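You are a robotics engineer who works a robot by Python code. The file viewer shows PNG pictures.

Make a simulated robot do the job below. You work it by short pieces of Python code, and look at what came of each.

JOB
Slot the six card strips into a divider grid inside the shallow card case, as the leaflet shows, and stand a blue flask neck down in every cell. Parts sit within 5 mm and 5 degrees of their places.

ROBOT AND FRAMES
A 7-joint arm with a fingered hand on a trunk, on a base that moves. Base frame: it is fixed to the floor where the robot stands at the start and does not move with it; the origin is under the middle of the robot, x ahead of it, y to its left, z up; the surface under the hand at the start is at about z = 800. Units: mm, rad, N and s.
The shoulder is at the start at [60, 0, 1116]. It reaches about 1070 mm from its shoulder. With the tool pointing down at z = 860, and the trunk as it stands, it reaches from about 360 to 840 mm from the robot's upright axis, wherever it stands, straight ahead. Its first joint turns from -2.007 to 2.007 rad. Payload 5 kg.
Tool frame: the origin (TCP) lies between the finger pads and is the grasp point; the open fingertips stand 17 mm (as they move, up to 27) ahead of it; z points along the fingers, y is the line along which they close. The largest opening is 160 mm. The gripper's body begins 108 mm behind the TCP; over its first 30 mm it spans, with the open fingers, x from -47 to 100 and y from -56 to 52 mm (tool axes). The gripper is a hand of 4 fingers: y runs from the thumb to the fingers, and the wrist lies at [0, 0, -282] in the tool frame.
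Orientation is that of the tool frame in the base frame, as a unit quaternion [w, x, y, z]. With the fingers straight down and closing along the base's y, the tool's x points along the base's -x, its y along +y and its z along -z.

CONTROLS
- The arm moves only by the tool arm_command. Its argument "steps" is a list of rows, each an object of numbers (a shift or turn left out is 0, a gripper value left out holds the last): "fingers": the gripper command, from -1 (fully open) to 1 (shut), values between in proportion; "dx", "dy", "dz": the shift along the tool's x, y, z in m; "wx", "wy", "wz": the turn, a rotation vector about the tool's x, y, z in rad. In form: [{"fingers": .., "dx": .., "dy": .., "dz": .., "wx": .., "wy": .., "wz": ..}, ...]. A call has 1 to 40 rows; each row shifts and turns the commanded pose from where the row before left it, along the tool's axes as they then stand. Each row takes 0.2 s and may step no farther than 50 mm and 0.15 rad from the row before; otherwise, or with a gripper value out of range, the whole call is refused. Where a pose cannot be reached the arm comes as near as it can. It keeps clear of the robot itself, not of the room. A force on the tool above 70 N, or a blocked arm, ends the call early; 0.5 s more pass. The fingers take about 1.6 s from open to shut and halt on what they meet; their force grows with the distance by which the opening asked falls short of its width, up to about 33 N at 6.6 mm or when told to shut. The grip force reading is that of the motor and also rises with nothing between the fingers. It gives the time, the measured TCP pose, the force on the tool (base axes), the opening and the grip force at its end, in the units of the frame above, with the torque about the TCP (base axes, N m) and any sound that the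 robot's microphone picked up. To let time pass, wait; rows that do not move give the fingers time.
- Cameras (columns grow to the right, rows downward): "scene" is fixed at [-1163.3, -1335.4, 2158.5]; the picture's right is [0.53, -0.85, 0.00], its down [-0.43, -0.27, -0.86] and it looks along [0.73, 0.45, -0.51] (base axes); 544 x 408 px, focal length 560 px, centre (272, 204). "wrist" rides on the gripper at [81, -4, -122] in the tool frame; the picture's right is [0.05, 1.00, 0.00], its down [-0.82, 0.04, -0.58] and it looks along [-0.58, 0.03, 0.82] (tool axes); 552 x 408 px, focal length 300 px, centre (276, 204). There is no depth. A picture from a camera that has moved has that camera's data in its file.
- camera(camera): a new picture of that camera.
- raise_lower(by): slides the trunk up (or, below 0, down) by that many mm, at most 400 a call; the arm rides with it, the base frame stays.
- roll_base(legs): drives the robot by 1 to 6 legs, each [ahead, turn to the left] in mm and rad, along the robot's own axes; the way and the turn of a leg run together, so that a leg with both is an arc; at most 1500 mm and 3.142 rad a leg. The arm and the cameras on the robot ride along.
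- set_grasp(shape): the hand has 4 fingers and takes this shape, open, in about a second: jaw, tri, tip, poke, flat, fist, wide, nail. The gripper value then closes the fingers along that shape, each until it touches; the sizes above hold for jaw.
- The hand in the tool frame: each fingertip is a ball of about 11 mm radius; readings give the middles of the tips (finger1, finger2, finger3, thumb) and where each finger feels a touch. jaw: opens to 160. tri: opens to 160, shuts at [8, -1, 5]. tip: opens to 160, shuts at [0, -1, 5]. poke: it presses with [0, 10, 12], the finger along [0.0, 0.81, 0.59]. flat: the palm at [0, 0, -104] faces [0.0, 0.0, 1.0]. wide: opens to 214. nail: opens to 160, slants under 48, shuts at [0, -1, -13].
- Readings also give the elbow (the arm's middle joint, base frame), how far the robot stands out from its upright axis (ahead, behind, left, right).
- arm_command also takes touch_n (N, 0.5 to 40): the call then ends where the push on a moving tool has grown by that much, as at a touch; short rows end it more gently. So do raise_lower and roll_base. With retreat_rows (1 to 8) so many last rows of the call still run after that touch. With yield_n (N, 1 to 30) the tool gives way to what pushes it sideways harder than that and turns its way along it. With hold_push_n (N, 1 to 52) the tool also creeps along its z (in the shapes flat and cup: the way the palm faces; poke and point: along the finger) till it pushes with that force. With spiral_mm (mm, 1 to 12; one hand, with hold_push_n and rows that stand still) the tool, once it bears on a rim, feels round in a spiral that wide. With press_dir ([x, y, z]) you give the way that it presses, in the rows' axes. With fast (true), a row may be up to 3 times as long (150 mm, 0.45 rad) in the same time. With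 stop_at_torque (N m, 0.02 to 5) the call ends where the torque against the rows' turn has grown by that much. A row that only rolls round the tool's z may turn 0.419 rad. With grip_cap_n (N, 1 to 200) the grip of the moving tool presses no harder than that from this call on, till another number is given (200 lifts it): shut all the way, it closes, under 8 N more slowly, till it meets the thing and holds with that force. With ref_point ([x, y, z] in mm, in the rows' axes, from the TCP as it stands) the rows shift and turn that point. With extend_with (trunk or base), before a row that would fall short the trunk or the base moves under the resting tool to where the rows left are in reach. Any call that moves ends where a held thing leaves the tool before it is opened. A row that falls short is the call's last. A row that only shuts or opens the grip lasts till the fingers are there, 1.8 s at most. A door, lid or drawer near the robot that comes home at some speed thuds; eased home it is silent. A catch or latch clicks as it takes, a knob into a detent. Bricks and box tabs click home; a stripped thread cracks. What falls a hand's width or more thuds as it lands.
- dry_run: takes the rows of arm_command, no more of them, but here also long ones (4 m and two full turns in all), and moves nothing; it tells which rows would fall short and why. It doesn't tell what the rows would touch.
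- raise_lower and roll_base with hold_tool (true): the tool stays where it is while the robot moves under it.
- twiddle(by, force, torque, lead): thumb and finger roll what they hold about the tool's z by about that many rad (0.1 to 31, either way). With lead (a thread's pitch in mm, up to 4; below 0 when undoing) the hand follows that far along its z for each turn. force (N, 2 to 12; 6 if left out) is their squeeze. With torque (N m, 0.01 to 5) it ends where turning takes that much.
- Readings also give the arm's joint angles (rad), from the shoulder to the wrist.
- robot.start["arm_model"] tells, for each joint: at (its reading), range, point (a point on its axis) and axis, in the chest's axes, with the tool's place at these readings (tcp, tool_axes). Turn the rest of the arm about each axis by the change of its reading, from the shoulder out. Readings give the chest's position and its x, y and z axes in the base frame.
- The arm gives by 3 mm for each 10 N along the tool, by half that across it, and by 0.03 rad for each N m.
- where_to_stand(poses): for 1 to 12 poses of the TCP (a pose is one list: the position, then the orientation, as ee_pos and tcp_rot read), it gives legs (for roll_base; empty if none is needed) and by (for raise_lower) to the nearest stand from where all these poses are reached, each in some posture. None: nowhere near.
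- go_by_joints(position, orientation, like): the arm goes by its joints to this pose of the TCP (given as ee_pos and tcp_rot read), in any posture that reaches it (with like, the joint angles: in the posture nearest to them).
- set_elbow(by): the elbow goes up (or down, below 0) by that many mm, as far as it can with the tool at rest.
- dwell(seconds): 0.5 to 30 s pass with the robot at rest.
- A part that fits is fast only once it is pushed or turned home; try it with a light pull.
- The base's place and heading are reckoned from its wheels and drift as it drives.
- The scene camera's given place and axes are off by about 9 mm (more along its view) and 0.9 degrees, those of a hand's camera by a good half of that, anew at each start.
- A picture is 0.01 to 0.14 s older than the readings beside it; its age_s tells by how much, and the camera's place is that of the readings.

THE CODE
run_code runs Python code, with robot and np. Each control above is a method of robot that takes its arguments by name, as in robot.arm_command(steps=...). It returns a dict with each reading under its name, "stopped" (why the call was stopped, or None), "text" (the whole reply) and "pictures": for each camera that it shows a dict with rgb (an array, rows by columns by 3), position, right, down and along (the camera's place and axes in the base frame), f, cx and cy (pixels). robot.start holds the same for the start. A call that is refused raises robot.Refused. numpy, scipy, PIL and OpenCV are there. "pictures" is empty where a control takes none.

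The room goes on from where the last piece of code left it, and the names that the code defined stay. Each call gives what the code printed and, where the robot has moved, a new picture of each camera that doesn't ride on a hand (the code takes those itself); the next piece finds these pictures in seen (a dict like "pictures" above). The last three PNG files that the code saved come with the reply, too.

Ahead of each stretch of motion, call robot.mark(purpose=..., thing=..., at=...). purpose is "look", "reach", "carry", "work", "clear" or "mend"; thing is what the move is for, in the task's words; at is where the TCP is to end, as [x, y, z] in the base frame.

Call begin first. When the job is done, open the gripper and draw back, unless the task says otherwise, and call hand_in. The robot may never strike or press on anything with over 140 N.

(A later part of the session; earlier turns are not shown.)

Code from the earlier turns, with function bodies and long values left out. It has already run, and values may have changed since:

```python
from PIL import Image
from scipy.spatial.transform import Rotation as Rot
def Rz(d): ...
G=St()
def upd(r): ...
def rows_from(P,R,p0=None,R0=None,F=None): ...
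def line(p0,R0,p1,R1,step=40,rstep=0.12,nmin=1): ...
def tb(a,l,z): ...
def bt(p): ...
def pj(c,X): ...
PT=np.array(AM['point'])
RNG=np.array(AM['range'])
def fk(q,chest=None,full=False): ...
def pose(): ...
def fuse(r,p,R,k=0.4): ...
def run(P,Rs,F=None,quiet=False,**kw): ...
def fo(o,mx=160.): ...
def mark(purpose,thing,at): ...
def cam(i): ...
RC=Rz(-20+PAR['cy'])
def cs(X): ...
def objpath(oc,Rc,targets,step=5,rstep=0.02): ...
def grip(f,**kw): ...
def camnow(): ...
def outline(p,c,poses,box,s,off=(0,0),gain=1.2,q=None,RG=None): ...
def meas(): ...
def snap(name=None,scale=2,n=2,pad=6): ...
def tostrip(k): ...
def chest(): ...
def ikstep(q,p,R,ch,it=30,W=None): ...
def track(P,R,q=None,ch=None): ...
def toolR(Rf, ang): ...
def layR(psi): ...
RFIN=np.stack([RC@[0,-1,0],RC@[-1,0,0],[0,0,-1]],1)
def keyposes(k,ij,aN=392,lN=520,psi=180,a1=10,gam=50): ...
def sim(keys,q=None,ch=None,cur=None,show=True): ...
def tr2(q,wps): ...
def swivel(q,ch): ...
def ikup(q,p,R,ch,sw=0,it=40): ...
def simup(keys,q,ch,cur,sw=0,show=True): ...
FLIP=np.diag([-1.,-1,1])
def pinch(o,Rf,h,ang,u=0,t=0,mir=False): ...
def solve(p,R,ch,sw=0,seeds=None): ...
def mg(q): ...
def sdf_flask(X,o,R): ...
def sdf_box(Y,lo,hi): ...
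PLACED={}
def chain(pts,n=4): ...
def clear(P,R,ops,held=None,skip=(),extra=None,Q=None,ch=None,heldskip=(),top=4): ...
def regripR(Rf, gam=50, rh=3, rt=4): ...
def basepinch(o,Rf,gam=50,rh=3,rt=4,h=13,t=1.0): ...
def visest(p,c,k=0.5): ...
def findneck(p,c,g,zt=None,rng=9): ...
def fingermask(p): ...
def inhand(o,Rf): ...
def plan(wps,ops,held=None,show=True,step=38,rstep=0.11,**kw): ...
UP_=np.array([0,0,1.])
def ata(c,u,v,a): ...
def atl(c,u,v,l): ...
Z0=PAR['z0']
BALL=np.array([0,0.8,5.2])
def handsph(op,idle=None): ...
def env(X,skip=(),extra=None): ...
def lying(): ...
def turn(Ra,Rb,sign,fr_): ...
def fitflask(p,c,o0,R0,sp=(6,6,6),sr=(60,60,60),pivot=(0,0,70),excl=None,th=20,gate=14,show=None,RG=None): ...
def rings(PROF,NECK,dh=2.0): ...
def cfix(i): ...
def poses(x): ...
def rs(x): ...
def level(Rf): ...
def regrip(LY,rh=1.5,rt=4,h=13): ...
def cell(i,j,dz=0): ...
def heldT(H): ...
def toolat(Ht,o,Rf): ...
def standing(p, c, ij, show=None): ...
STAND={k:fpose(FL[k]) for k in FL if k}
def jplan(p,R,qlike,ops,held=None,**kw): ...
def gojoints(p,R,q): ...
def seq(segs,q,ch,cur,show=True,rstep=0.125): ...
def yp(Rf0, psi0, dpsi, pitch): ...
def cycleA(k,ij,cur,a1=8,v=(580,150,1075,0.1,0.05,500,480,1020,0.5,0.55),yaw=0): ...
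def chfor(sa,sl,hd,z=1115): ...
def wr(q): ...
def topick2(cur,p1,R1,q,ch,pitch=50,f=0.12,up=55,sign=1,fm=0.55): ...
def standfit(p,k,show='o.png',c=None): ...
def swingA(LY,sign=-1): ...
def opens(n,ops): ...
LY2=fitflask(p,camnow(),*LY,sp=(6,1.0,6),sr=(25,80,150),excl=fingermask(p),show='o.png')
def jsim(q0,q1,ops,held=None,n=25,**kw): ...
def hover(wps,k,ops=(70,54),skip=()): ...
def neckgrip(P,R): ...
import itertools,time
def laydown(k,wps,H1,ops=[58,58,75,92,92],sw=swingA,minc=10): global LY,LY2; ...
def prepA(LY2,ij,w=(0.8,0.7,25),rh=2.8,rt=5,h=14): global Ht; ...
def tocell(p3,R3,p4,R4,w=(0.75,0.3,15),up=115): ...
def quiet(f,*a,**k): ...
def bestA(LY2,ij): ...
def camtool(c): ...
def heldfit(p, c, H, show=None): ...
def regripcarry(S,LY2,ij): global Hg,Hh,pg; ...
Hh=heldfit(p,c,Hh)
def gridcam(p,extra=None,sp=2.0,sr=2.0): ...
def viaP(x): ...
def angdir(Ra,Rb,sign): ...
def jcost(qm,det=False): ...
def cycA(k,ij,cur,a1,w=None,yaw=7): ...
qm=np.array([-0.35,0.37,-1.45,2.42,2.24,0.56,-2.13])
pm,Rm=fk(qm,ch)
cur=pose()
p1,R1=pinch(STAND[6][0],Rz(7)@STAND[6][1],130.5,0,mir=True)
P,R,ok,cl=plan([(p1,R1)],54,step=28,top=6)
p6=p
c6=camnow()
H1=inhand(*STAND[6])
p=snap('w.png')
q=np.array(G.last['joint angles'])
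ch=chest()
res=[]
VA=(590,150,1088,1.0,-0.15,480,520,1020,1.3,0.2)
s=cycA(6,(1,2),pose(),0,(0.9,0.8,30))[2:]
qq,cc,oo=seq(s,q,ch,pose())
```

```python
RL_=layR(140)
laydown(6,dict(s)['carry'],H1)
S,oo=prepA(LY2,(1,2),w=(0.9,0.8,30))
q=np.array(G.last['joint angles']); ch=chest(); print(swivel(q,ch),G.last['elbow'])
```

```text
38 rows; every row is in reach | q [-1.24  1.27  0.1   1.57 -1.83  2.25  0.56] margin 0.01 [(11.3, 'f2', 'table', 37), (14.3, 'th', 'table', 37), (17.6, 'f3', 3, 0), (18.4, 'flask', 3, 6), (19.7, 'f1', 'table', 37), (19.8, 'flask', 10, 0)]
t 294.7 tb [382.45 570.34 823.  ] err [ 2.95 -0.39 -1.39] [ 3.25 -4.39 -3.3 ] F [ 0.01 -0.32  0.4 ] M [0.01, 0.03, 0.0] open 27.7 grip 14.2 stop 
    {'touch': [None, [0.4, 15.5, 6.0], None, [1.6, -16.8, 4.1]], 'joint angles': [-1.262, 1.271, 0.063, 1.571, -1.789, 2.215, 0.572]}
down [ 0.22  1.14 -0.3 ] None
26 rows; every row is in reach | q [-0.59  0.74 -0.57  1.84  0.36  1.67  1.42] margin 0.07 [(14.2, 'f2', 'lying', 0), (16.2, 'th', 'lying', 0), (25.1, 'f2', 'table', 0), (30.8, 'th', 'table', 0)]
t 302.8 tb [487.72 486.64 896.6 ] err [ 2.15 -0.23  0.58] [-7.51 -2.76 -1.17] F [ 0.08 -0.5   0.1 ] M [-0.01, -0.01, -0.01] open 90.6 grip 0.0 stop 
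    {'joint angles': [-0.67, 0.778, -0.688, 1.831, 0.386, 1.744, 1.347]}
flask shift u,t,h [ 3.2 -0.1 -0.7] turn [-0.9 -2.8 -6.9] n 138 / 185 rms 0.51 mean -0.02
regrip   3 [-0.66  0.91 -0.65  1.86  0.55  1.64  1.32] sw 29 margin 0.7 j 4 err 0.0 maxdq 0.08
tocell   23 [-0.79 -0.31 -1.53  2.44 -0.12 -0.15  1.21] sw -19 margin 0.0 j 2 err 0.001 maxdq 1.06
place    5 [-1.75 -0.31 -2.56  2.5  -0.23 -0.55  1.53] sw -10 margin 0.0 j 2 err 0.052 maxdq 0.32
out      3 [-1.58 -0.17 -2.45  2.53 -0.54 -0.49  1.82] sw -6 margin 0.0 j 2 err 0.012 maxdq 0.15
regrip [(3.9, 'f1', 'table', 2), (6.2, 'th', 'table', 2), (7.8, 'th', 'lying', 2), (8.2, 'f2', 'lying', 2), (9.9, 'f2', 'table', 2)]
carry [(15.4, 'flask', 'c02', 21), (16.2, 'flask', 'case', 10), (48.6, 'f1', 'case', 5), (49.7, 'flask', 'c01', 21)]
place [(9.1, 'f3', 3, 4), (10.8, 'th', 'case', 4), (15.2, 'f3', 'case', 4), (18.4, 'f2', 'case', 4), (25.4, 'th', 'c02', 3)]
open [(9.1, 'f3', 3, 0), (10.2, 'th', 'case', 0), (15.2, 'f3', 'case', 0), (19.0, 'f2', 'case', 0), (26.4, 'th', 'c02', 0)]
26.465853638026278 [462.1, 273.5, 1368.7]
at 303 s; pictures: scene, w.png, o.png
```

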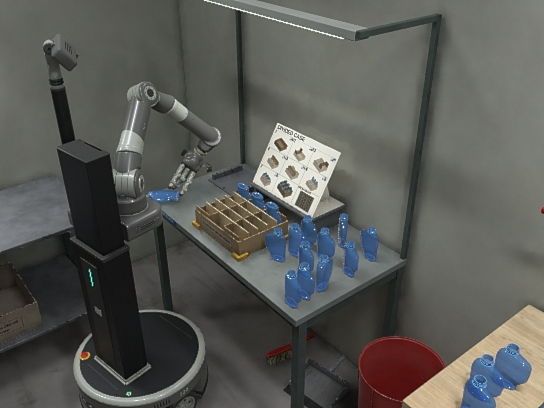

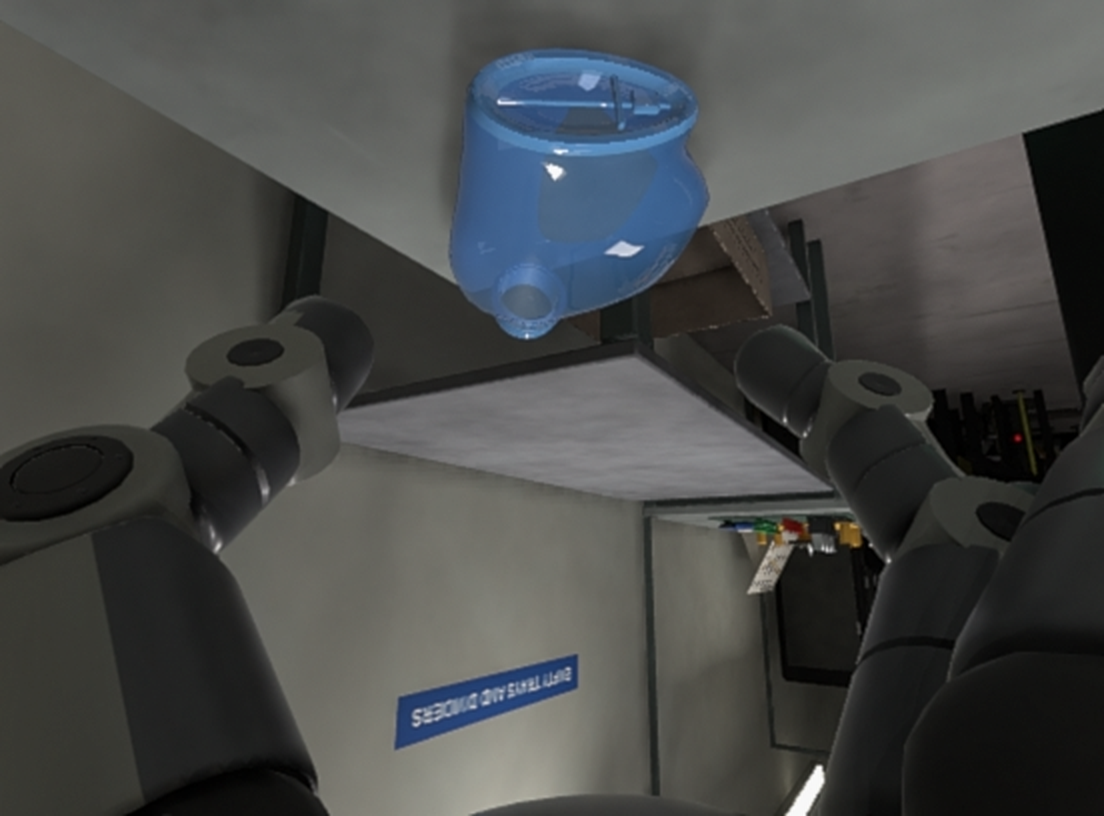

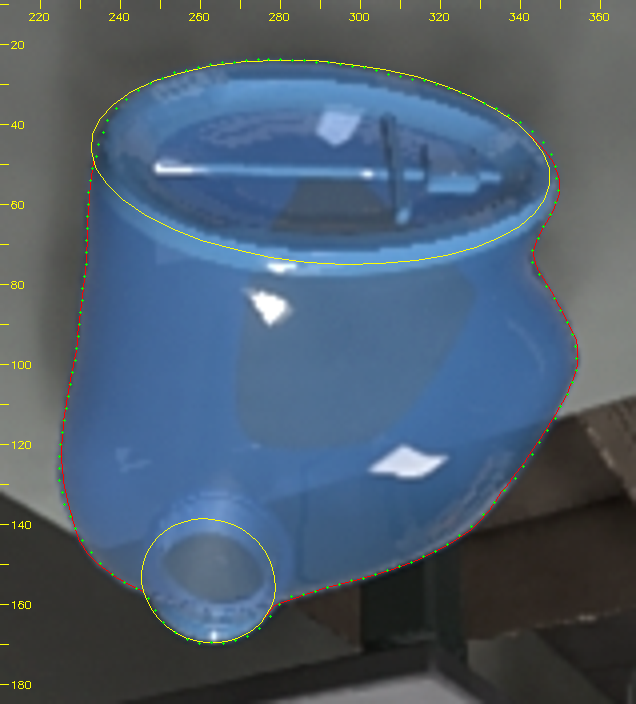

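```python
r=robot.set_elbow(by=-112); e0=pose(); fuse(r,*e0); print(r['elbow'],swivel(np.array(r['joint angles']),chest()))
p=snap(); LY2=fitflask(p,camnow(),*LY2,sp=(6,1.0,6),sr=(25,80,150),excl=fingermask(p))
def tocell(p3,R3,p4,R4,w=None,up=115):
    pm=p3+(p4-p3)*0.55+tb(-25,0,0); pm[2]=p4[2]+105
    return [(p3+UP_*up,R3,70),(pm,turn(R3,R4,1,0.55),70),(p4+UP_*133,R4,20),(p4+UP_*115,R4)]
S,oo=prepA(LY2,(1,2))
```

```text
[463.5, 392.6, 1259.6] 59.03059558480578
flask shift u,t,h [0.1 0.  0.2] turn [-0.1 -0.  -0. ] n 138 / 183 rms 0.49 mean -0.03
regrip   3 [-0.99  1.31 -1.17  1.86  0.57  2.3   0.8 ] sw 64 margin 0.54 j 6 err 0.0 maxdq 0.08
tocell   20 [-0.59  0.63 -1.67  2.43  1.64  1.09 -0.76] sw 39 margin 0.13 j 4 err 0.001 maxdq 0.26
place    5 [-0.26  0.83 -1.23  2.49  1.98  1.3  -1.11] sw 44 margin 0.08 j 4 err 0.0 maxdq 0.12
out      3 [-0.4   0.66 -1.45  2.52  1.82  1.18 -1.03] sw 38 margin 0.04 j 4 err 0.0 maxdq 0.11
regrip [(3.9, 'f1', 'table', 2), (6.2, 'th', 'table', 2), (7.8, 'th', 'lying', 2), (8.2, 'f2', 'lying', 2), (9.9, 'f2', 'table', 2)]
carry [(15.4, 'flask', 'c02', 18), (18.0, 'flask', 'case', 18), (47.9, 'f1', 'table', 0), (49.7, 'flask', 'c01', 18)]
place [(9.0, 'f3', 3, 4), (10.8, 'th', 'case', 4), (15.1, 'f3', 'case', 4), (18.4, 'f2', 'case', 4), (25.5, 'th', 'c02', 3)]
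open [(9.0, 'f3', 3, 0), (10.2, 'th', 'case', 0), (15.1, 'f3', 'case', 0), (19.0, 'f2', 'case', 0), (26.4, 'th', 'c02', 0)]
at 304 s; pictures: scene
```

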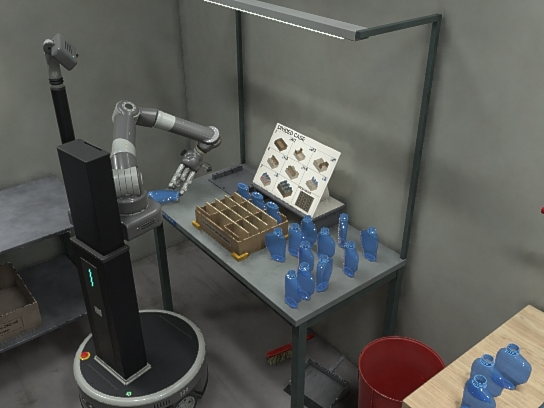

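```python
regripcarry(S,LY2,(1,2))
```

```text
touch None [0.09 0.03 1.2 ]
59.9 [None, [1.0, 32.6, 8.1], None, [-2.0, -33.1, 2.9]] [1.15 0.63 1.  ]
t 312.6 tb [ 597.51  -39.72 1054.1 ] err [-0.26  0.21  1.55] [-0.23 -3.46  2.2 ] F [-0.91 -0.12 -0.7 ] M [-0.03, -0.01, -0.02] open 59.7 grip 12.0 stop 
    {'touch': [None, [1.5, 33.3, 7.6], None, [-2.4, -32.9, 3.4]], 'joint angles': [-0.588, 0.696, -1.688, 2.436, 1.628, 1.166, -0.763]}
flask shift u,t,h [ 1.8 -1.3  2.8] turn [ 0.1 -0.9 -0.6] n 95 / 140 rms 0.57 mean -0.05
cam 72 [-1.67 -0.81  0.16 -2.3   0.85  0.85] {'g1': (10, 0.0), 'g2': (8, 0.0), 'g3': (5, 0.0), 'Lwt2': (4, -0.0), 'Rt1': (1, -0.0), 'Rt2': (3, -0.0), 'Rt3': (2, -0.2), 'cR': (9, 0.0)}
tool by grid - est [ 0.05  0.93 -0.09] [-3.96 -1.15  2.24]
flask shift u,t,h [ 0.3 -0.4 -0.1] turn [0.9 0.4 0.2] n 51 / 77 rms 0.37 mean 0.01
vs cell [  0.38   0.73 118.24] [ 1.44  0.81 -0.65]
at 313 s; pictures: scene, w.png, o1.png, o.png
```

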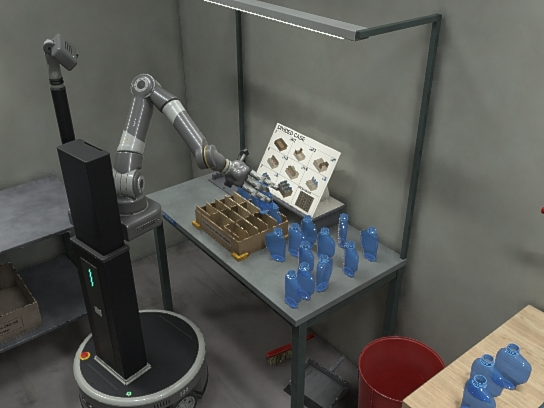

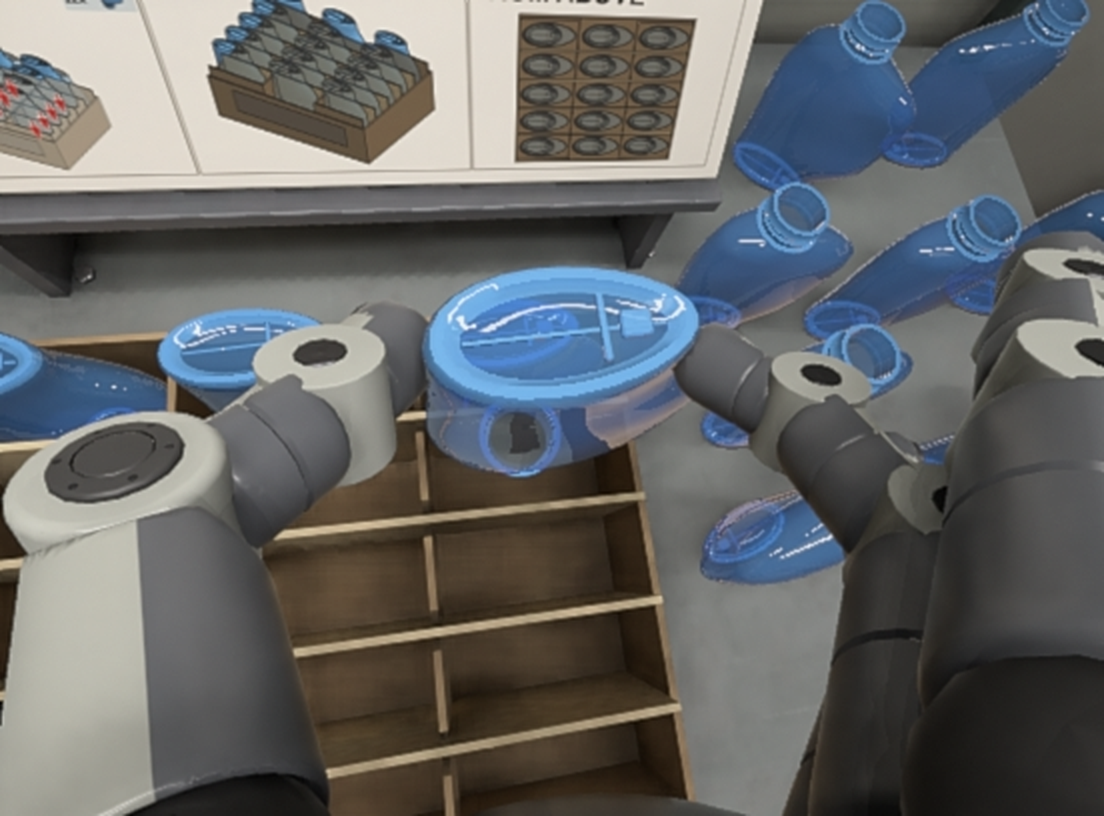

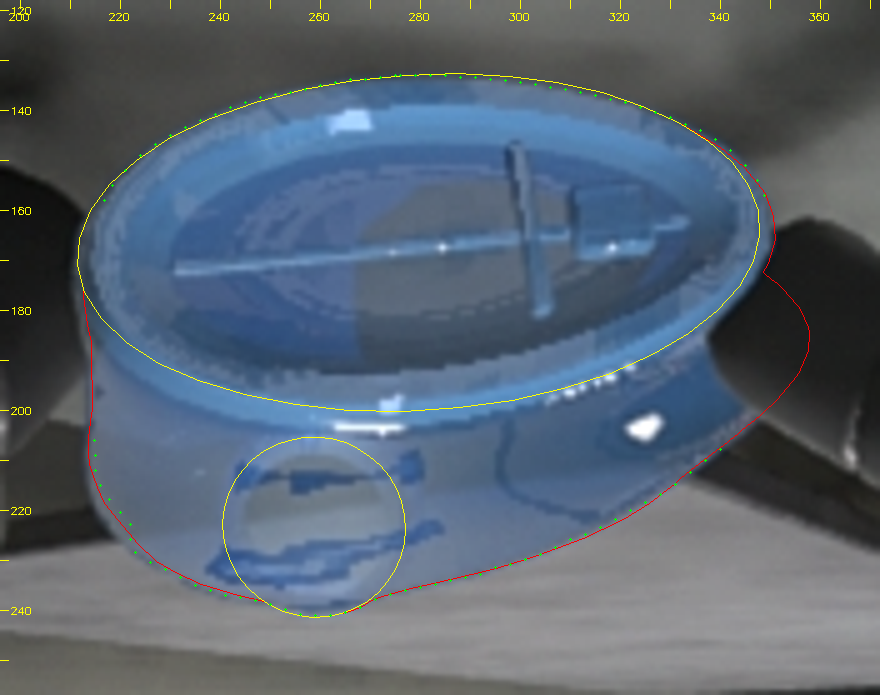

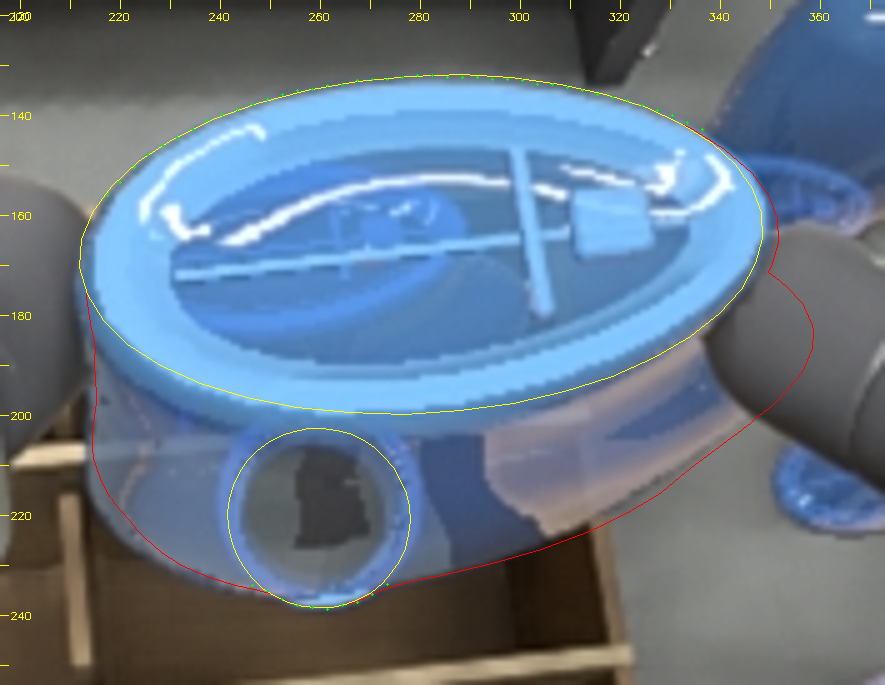

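```python
def place(ij,yaw=0.5,op=72,out=(-10,0,70),minc=1.0):
    ec,Rec=G.vis; oc,Rc=ec+Rec@Hh[0],Rec@Hh[1]; Rt=Rz(yaw)@RFIN
    # rows are relative: carry the picture's correction into the odometry
    e,Re=pose(); G.ot=G.ot+0.5*(ec-e)*[1,1,0]; G.est=(ec,Rec)
    P,R=objpath(oc,Rc,[(cell(*ij,100),Rt,10),(cell(*ij,6),Rt,19)],rstep=0.03); pe,Re=toolat(Hh,cell(*ij,-2),Rt)
    t=robot.dry_run(steps=rows_from(P+[pe],R+[Re]))['text']; G.idle=(95,110); cl=clear(P+[pe],R+[Re],59,top=3); G.idle=(95,110,124); c2=clear([pe],[Re],op,top=3); print(t[:21],cl,c2)
    assert t.startswith('every') and min(cl[0][0],c2[0][0])>minc,'not clear'
    r=robot.arm_command(steps=rows_from(P,R)); upd(r); G.est=(P[-1],R[-1]); print('down',bt(meas()[0]-P[-1]),bt(r['force']),r['stopped']); assert not r['stopped']
    P,R=line(*pose(),pe-UP_*2.5,Re,3.3); r=run(P,R,quiet=True,touch_n=2.5); e,Re=pose(); d=cs(e+Re@Hh[0])-cs(cell(*ij)); print('touch at',d,bt(r['force']),r.get('touch'))
    assert r['stopped'] and d[2]<1.0,'no touch at floor height'
    o=RC@np.array(out,float); mark('clear','blue flask',e+o)
    r=grip(fo(op)); print('open',r['opening'],r.get('touch'))
    r=run([e+o*s for s in (0.1,0.32,0.66,1)],[Re]*4)
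    p=snap('w.png'); c=gridcam(p); PLACED['c%d%d'%ij]=standing(p,c,ij,show='o.png')
place((1,2))
```

```text
every row is in reach [(9.1, 'f3', 3, 7), (11.5, 'th', 'case', 7), (15.0, 'f3', 'case', 7)] [(9.1, 'f3', 3, 0), (10.9, 'th', 'case', 0), (15.0, 'f3', 'case', 0)]
down [-0.84 -2.76  0.9 ] [0.19 0.07 0.1 ] None
touch at [ 0.91 -0.28 -4.2 ] [0.53 0.3  1.2 ] [None, [0.6, 33.7, 8.1], None, [-2.0, -32.4, 3.0]]
Traceback (most recent call last):
  File "code136", line 15, in <module>
    place((1,2))
    ~~~~~^^^^^^^
  File "code136", line 10, in place
    assert r['stopped'] and d[2]<1.0,'no touch at floor height'
           ^^^^^^^^^^^^^^^^^^^^^^^^^
AssertionError: no touch at floor height
at 315 s; pictures: scene
```

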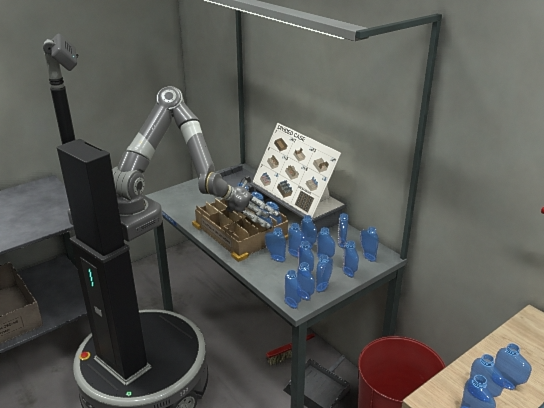

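```python
p=snap('w.png'); c=gridcam(p); ec,Rec=camtool(c); H2=heldfit(p,c,Hh,'o.png')
print('by picture',cs(ec+Rec@H2[0])-cs(cell(1,2)),np.degrees(Rot.from_matrix(RFIN.T@Rec@H2[1]).as_rotvec()))
e,Re=meas(); print('by readings',cs(e+Re@Hh[0])-cs(cell(1,2)),G.err)
```

```text
cam 73 [-1.22 -1.05  1.75 -2.52  0.35 -0.76] {'g0': (2, -0.1), 'g1': (6, -0.1), 'g2': (9, 0.0), 'Rt2': (4, -0.1), 'Rt4': (4, 0.0), 'cR': (4, 0.1), 'cB': (1, -1.2)}
flask shift u,t,h [ 0.2 -0.1  0. ] turn [ 1.9  0.2 -0.1] n 18 / 62 rms 0.8 mean -0.02
by picture [ 0.06 -0.82 -3.  ] [ 1.77  0.2  -0.25]
by readings [ 2.27 -0.7  -3.75] (array([ 2.23, -0.67,  0.8 ]), array([ 1.28,  6.7 , -4.09]))
at 315 s; pictures: w.png, o.png
```

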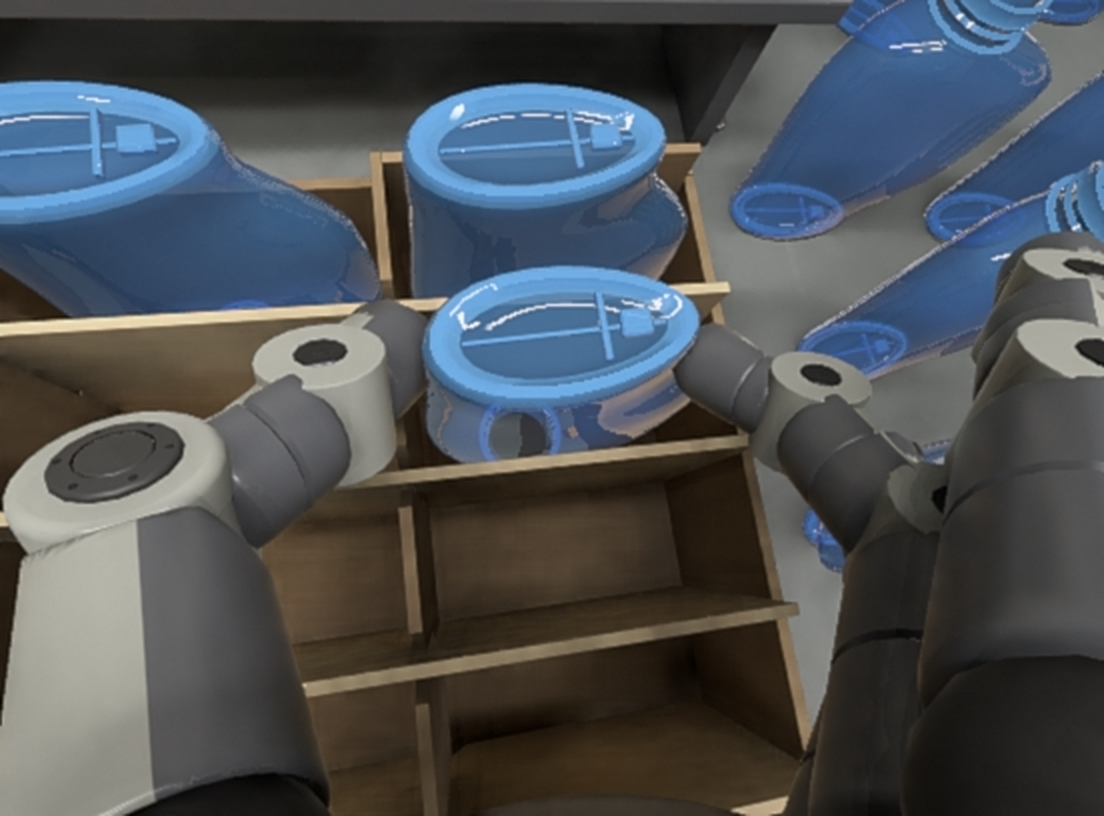

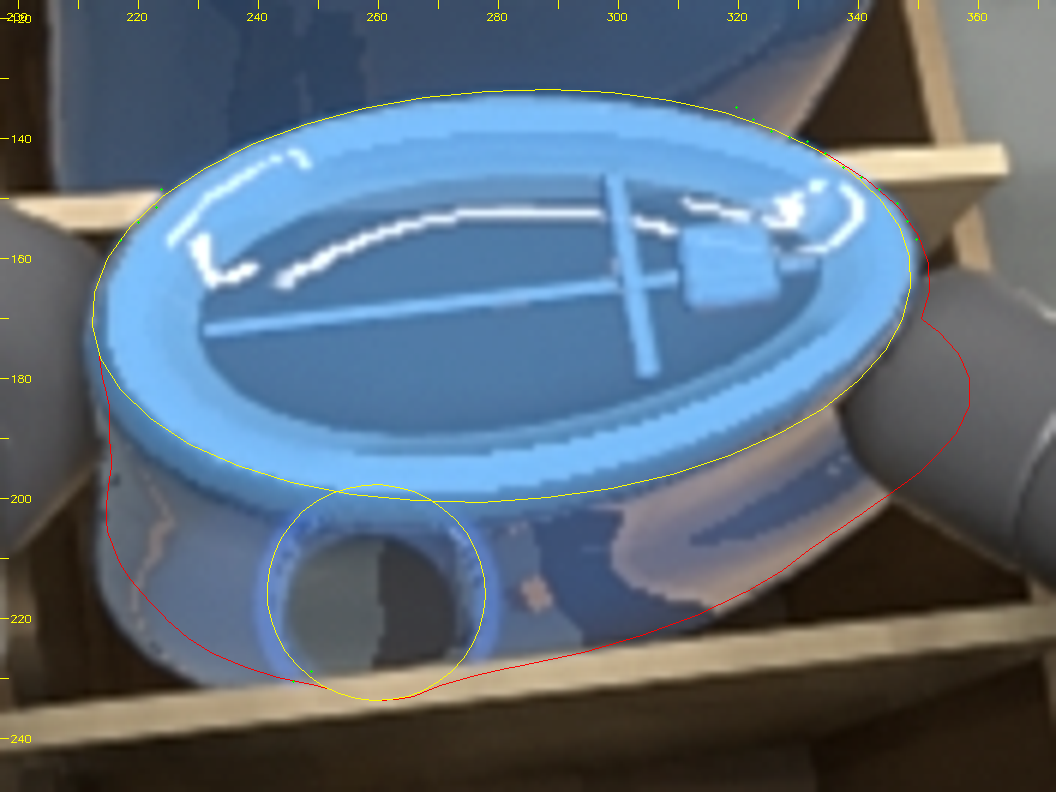

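```python
def release(ij,op=72,out=(-10,0,70)):
    e,Re=pose(); o=RC@np.array(out,float); mark('clear','blue flask',e+o)
    r=grip(fo(op)); print('open',r['opening'],r.get('touch'),'sound' in r['text'])
    r=run([e+o*s for s in (0.1,0.32,0.66,1)],[Re]*4)
    p=snap('w.png'); c=gridcam(p); PLACED['c%d%d'%ij]=standing(p,c,ij,show='o.png'); return p,c
p,c=release((1,2),op=76,out=(-5,0,85))
```

```text
open 75.5 None False
t 318.3 tb [ 593.13  -39.17 1015.1 ] err [ 0.11  0.57 -0.82] [ 0.57  5.82 -2.76] F [ 0.29 -0.21 -0.1 ] M [0.01, 0.0, -0.04] open 75.5 grip 0.1 stop 
    {'joint angles': [-0.503, 0.714, -1.571, 2.457, 1.695, 1.164, -0.822]}
cam 74 [-1.85 -2.06  0.44 -3.66  1.94  0.14] {'g0': (1, 0.0), 'g1': (7, 0.0), 'g2': (9, -0.0), 'g3': (6, 0.0), 'Lwt2': (3, -0.1), 'Rt1': (2, -0.0), 'Rt2': (3, -0.0), 'Rt3': (3, -0.1), 'Rt4': (3, 0.0), 'Rwt': (1, 0.5), 'cR': (12, 0.2), 'cB': (1, -0.4)}
flask shift u,t,h [ 0.2  0.4 -0.4] turn [ 0.   0.1 -1.5] n 26 / 45 rms 1.04 mean 0.47
cell (1, 2) base off [-0.39 -0.22 -1.61]
at 318 s; pictures: scene, w.png, o.png
```

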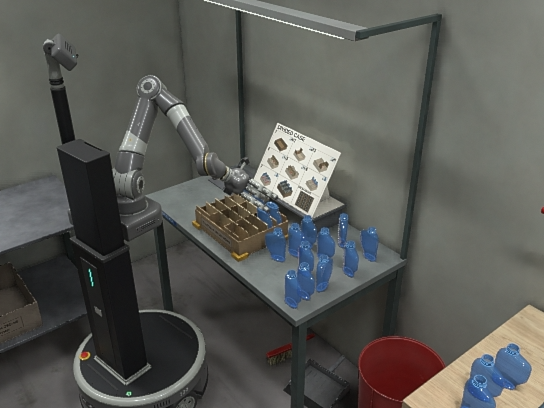

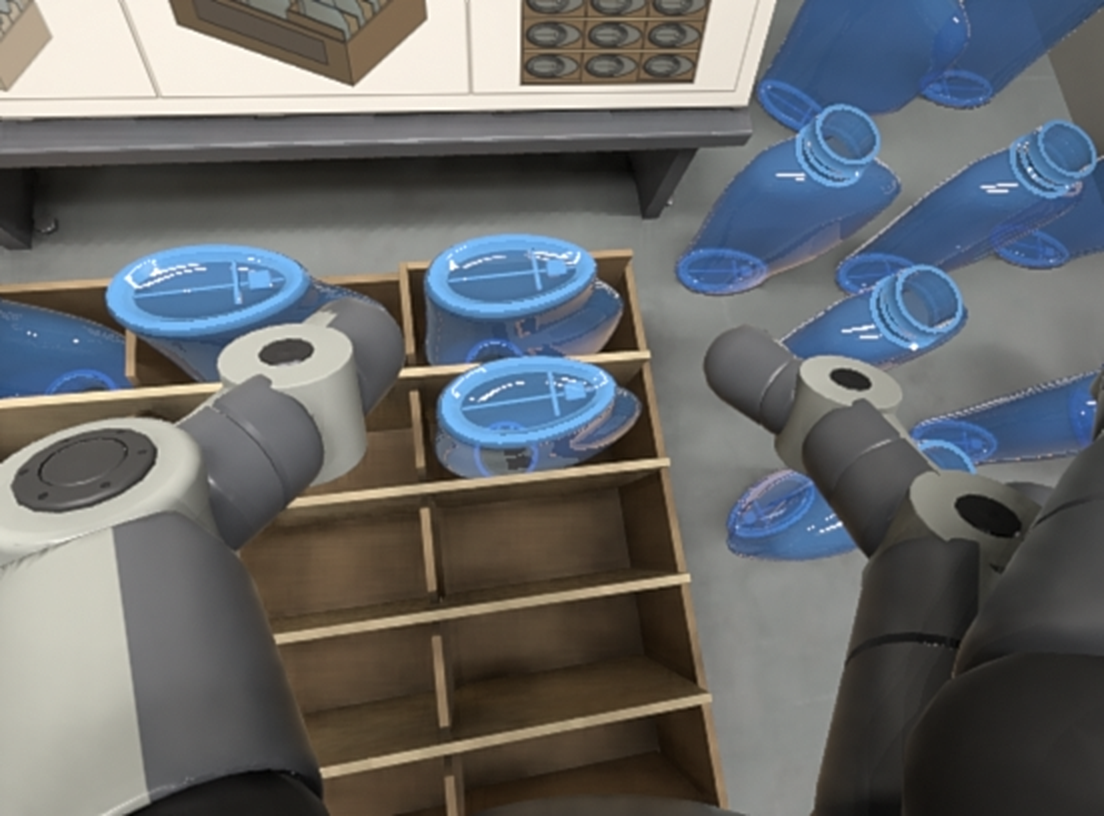

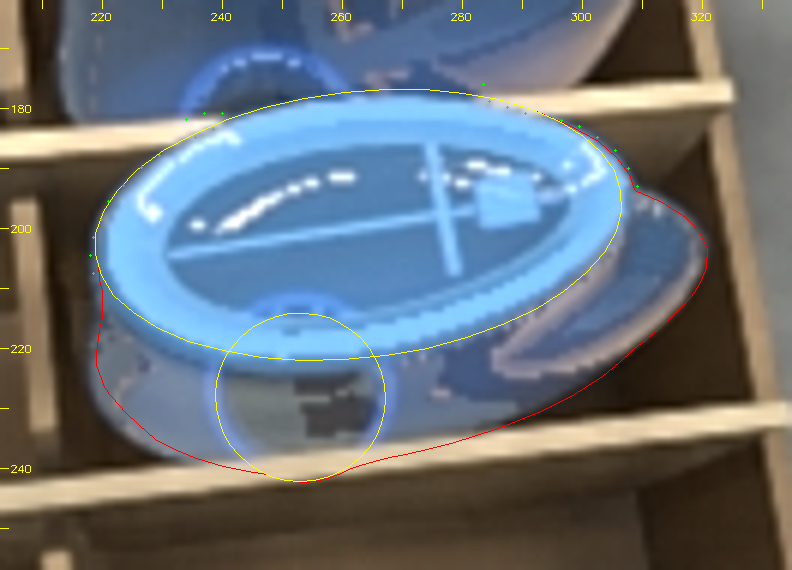

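```python
Image.fromarray(outline(p6,c6,list(STAND.values()),(0,0,552,408),2)).save('o.png')
Image.fromarray(outline(G.pics[72],cam(72),list(STAND.values()),(300,0,552,320),4)).save('o1.png')
for j in STAND:
    out=[]
    for pp,cc in ((p6,c6),(G.pics[72],cam(72)),(G.pics[74],cam(74)),(G.pics[66],cam(66))):
        uv=pj(cc,(STAND[j][0]+UP_*139)[None])[0]
        if 10<uv[0]<542 and 10<uv[1]<398:
            nk,sc=findneck(pp,cc,STAND[j][0]); out.append((bt(nk-STAND[j][0])[:2].round(1).tolist(),round(sc)))
    print(j,bt(STAND[j][0])[:2].round(1),out)
print(G.last['robot x, y, heading'],G.last['stands out'],G.last['trunk travel left (down, up)'],bt(chest()[0]),PT[1],G.oR,G.ot)
```

```text
3 [ 553.5 -203.7] [([-4.9, 5.7], 8), ([6.9, 5.4], 6), ([1.0, -0.7], 28), ([-2.4, 3.7], 4)]
4 [ 630.  -219.5] [([0.3, -0.9], 87), ([0.6, -2.6], 72), ([0.6, -2.6], 91), ([0.6, -2.6], 77)]
5 [ 712.8 -204.6] [([-0.5, 0.5], 49), ([-0.4, -0.9], 75), ([-0.4, -0.9], 87), ([-0.4, -0.9], 81)]
7 [ 577.1 -338.5] [([0.1, -1.4], 77)]
8 [ 700.5 -318.4] [([-0.5, -1.6], 57), ([0.6, -2.6], 59), ([0.6, -2.6], 69), ([0.6, -2.6], 80)]
9 [ 416.7 -446.5] []
10 [ 481.  -441.9] [([1.2, -1.3], 93)]
11 [ 568.7 -452.3] [([0.4, -0.2], 33)]
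12 [ 713.3 -447. ] [([-0.5, -2.6], 22)]
13 [ 835.9 -290.7] [([-0.2, 0.6], 28), ([1.4, -0.9], 56), ([1.0, -0.7], 62)]
14 [ 850.1 -430.2] [([0.5, -2.3], 24)]
[135.3, 165.1, -0.164] [512.0, 302.0, 345.0, 470.0] [-726.0, 264.0] [  69.04  207.76 1116.  ] [59.9 -0.1  0.1] [[ 1. -0.  0.]
 [ 0.  1.  0.]
 [ 0.  0.  1.]] [3.52 4.56 0.  ]
at 318 s; pictures: o.png, o1.png
```

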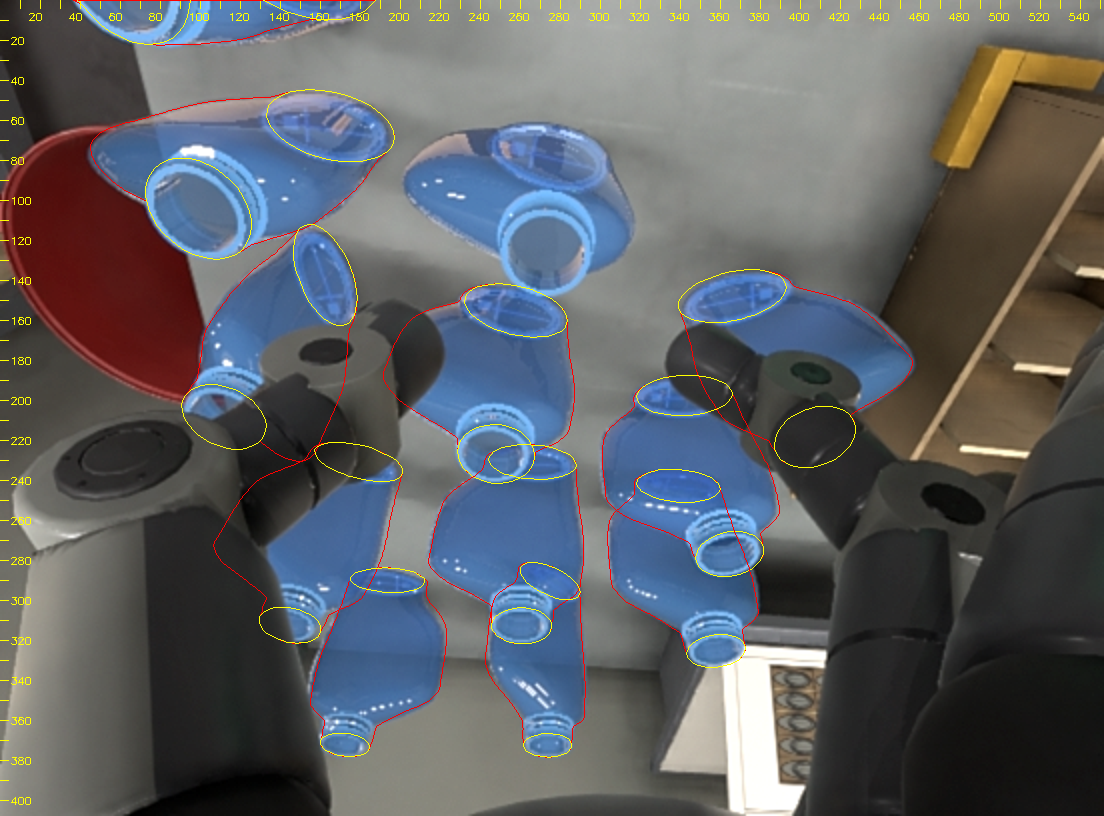

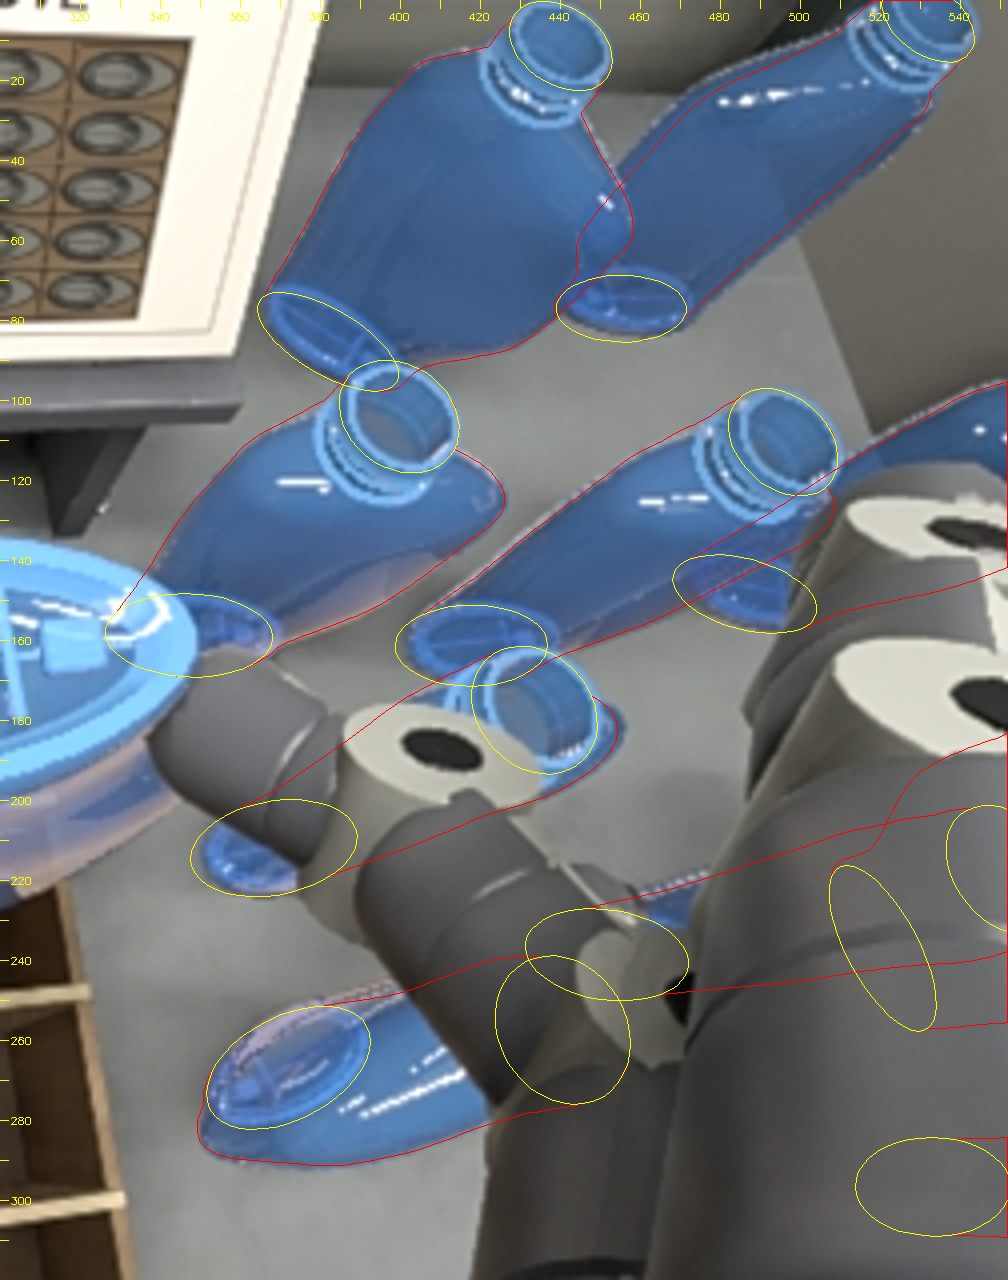

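```python
for j in STAND: STAND[j]=(STAND[j][0]+tb(0.4,-1.5,0),STAND[j][1])
RLB=layR(-90)
def regripB(LY,gam=35,rh=0,rt=-5,h=14):
    # mirrored: thumb on the belly side, spare fingers over the table's front edge
    o,Rf=LY; L=level(Rf); R=regripR(L,gam,rh,rt)@FLIP; b=o+Rf@[-0.5,0,h]; b[2]=Z0+17.6; return b-R@BALL,R
def keyB(k,ij,aL=402,a1=8,gam=35,yw=0,psi=-90,rt=-5,rh=0):
    o,Rf=STAND[k]; p1,R1=pinch(o,Rz(yw)@Rf,130.5,a1); RL=layR(psi); oL=tb(aL,-537,Z0+18)-RL[:,2]*130.5; p2,R2=pinch(oL,RL,130.5,a1+1)
    LY=(oL,RL@Rz(-6.8)); p3,R3=regripB(LY,gam,rh,rt); H=(R3.T@(oL-p3),R3.T@LY[1]); p4,R4=toolat(H,cell(*ij,-2),RFIN)
    return dict(pick=(p1,R1),lay=(p2,R2),regrip=(p3,R3),cell=(p4,R4),H=H,LY=LY,H1=(R1.T@(o-p1),R1.T@Rf))
for rt,rh in ((-5,0),(5,0),(-5,-4),(-5,4)):
    K=keyB(9,(1,1),rt=rt,rh=rh); p4,R4=K['cell']; p3,R3=K['regrip']
    print(rt,rh,'cell: idle',cs(p4+R4@[30,95,4.6]).round(),'thumb',cs(p4+R4@[0,-42,4]).round(),'finger',cs(p4+R4@[0,42,6]).round(),'| regrip th',bt(p3+R3@[0,-53,4]).round(),'f2',bt(p3+R3@[0,53,6]).round(),'idle',bt(p3+R3@[-30,100,2]).round())
for st in ((110,-330,10,1200),(110,-330,10,1115),(110,-280,10,1200),(110,-330,10,1280)):
    chB=chfor(*st); print(st)
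    for k,ij in ((9,(1,1)),(14,(4,2)),(3,(1,0)),(11,(4,0))):
        K=keyB(k,ij)
        for n in (('pick','lay','regrip','cell') if k==9 else ('pick','cell')):
            qs=solve(*K[n],chB,0); w=K[n][0]-K[n][1][:,2]*282; print('  ',k,ij,n,round(np.linalg.norm(w-chB[0]-chB[1]@PT[1])),qs)
```

```text
-5 0 cell: idle [ 37. 109. 919.] thumb [ 44. -31. 925.] finger [ 55.  52. 930.] | regrip th [ 455. -424.  819.] f2 [ 349. -417.  817.] idle [ 304. -392.  795.]
5 0 cell: idle [ 36. 106. 902.] thumb [ 44. -31. 932.] finger [ 55.  52. 923.] | regrip th [ 455. -415.  819.] f2 [ 350. -426.  817.] idle [ 301. -409.  795.]
-5 -4 cell: idle [ 30. 108. 919.] thumb [ 47. -31. 925.] finger [ 53.  53. 930.] | regrip th [ 455. -424.  815.] f2 [ 350. -417.  821.] idle [ 303. -392.  802.]
-5 4 cell: idle [ 43. 110. 919.] thumb [ 41. -30. 925.] finger [ 58.  52. 930.] | regrip th [ 455. -424.  822.] f2 [ 350. -417.  814.] idle [ 306. -392.  788.]
(110, -330, 10, 1200)
   9 (1, 1) pick 367 [ 0.51  0.33 -0.    2.37 -0.24  0.67  1.19]
   9 (1, 1) lay 663 [ 1.21  1.43 -0.    1.33 -0.22  2.16 -2.13]
   9 (1, 1) regrip 407 [-0.26  0.99 -0.    2.25 -1.41  1.07 -1.74]
   9 (1, 1) cell 516 [-0.7   0.68 -0.    1.91 -1.46  0.55  0.51]
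   14 (4, 2) pick 709 [ 0.32  1.   -0.    1.08 -0.25  1.08 -2.12]
   14 (4, 2) cell 342 [-0.83  0.45 -0.    2.44 -1.91  0.6   1.13]
   3 (1, 0) pick 421 [-0.1   0.42 -0.    2.21 -0.1   0.43 -1.73]
   3 (1, 0) cell 604 [-0.82  0.83 -0.    1.59 -1.2   0.7   0.22]
   11 (4, 0) pick 459 [ 0.36  0.48 -0.    2.09 -0.42  0.62 -0.31]
   11 (4, 0) cell 538 [-1.05  0.72 -0.    1.83 -1.28  0.77  0.5 ]
(110, -330, 10, 1115)
   9 (1, 1) pick 381 [ 0.5   0.12 -0.    2.33 -0.3   0.96  1.08]
   9 (1, 1) lay 624 [ 1.21  1.23 -0.    1.5  -0.24  2.21 -2.14]
   9 (1, 1) regrip 369 [-0.26  0.74 -0.    2.36 -1.34  1.15 -1.92]
   9 (1, 1) cell 517 [-0.7   0.52 -0.    1.91 -1.2   0.62  0.17]
   14 (4, 2) pick 716 [ 0.32  0.91 -0.    1.04 -0.31  1.25 -2.17]
   14 (4, 2) cell 343 [-0.83  0.2  -0.    2.44 -1.48  0.61  0.62]
   3 (1, 0) pick 433 [-0.1   0.24 -0.    2.17 -0.17  0.68 -1.79]
   3 (1, 0) cell 604 [-0.82  0.69 -0.    1.58 -1.07  0.8  -0.  ]
   11 (4, 0) pick 470 [ 0.36  0.31 -0.    2.06 -0.42  0.84 -0.45]
   11 (4, 0) cell 539 [-1.05  0.56 -0.    1.83 -1.15  0.88  0.27]
(110, -280, 10, 1200)
   9 (1, 1) pick 387 [ 0.63  0.36 -0.    2.31 -0.27  0.7   1.08]
   9 (1, 1) lay 700 [ 1.25  1.5  -0.    1.13 -0.37  2.37 -2.21]
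   9 (1, 1) regrip 392 [-0.12  1.   -0.    2.3  -1.58  1.07 -1.68]
   9 (1, 1) cell 479 [-0.63  0.63 -0.    2.03 -1.63  0.5   0.66]
   14 (4, 2) pick 718 [ 0.39  1.03 -0.    1.03 -0.25  1.11 -2.21]
   14 (4, 2) cell 301 [-0.74  0.4  -0.    2.56 -2.13  0.61  1.27]
   3 (1, 0) pick 411 [ 0.02  0.4  -0.    2.24 -0.05  0.42 -1.88]
   3 (1, 0) cell 563 [-0.77  0.76 -0.    1.74 -1.3   0.63  0.34]
   11 (4, 0) pick 471 [ 0.46  0.5  -0.    2.06 -0.4   0.62 -0.43]
   11 (4, 0) cell 492 [-1.01  0.64 -0.    1.99 -1.38  0.71  0.64]
(110, -330, 10, 1280)
   9 (1, 1) pick 373 [ 0.51  0.55 -0.    2.35 -0.21  0.43  1.29]
   9 (1, 1) lay 707 [ 1.21  1.65 -0.    1.1  -0.23  2.19 -2.14]
   9 (1, 1) regrip 455 [-0.26  1.22 -0.    2.11 -1.45  1.03 -1.64]
   9 (1, 1) cell 528 [-0.7   0.85 -0.    1.87 -1.72  0.53  0.8 ]
   14 (4, 2) pick 712 [ 0.32  1.12 -0.    1.07 -0.21  0.95 -2.09]
   14 (4, 2) cell 359 [-0.83  0.69 -0.    2.39 -2.24  0.68  1.46]
   3 (1, 0) pick 426 [-0.1   0.61 -0.    2.19 -0.03  0.22 -1.68]
   3 (1, 0) cell 614 [-0.82  0.99 -0.    1.54 -1.33  0.64  0.41]
   11 (4, 0) pick 463 [ 0.36  0.66 -0.    2.08 -0.47  0.43 -0.15]
   11 (4, 0) cell 550 [-1.05  0.88 -0.    1.79 -1.41  0.71  0.71]
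at 318 s; pictures: none, as the robot has not moved
```

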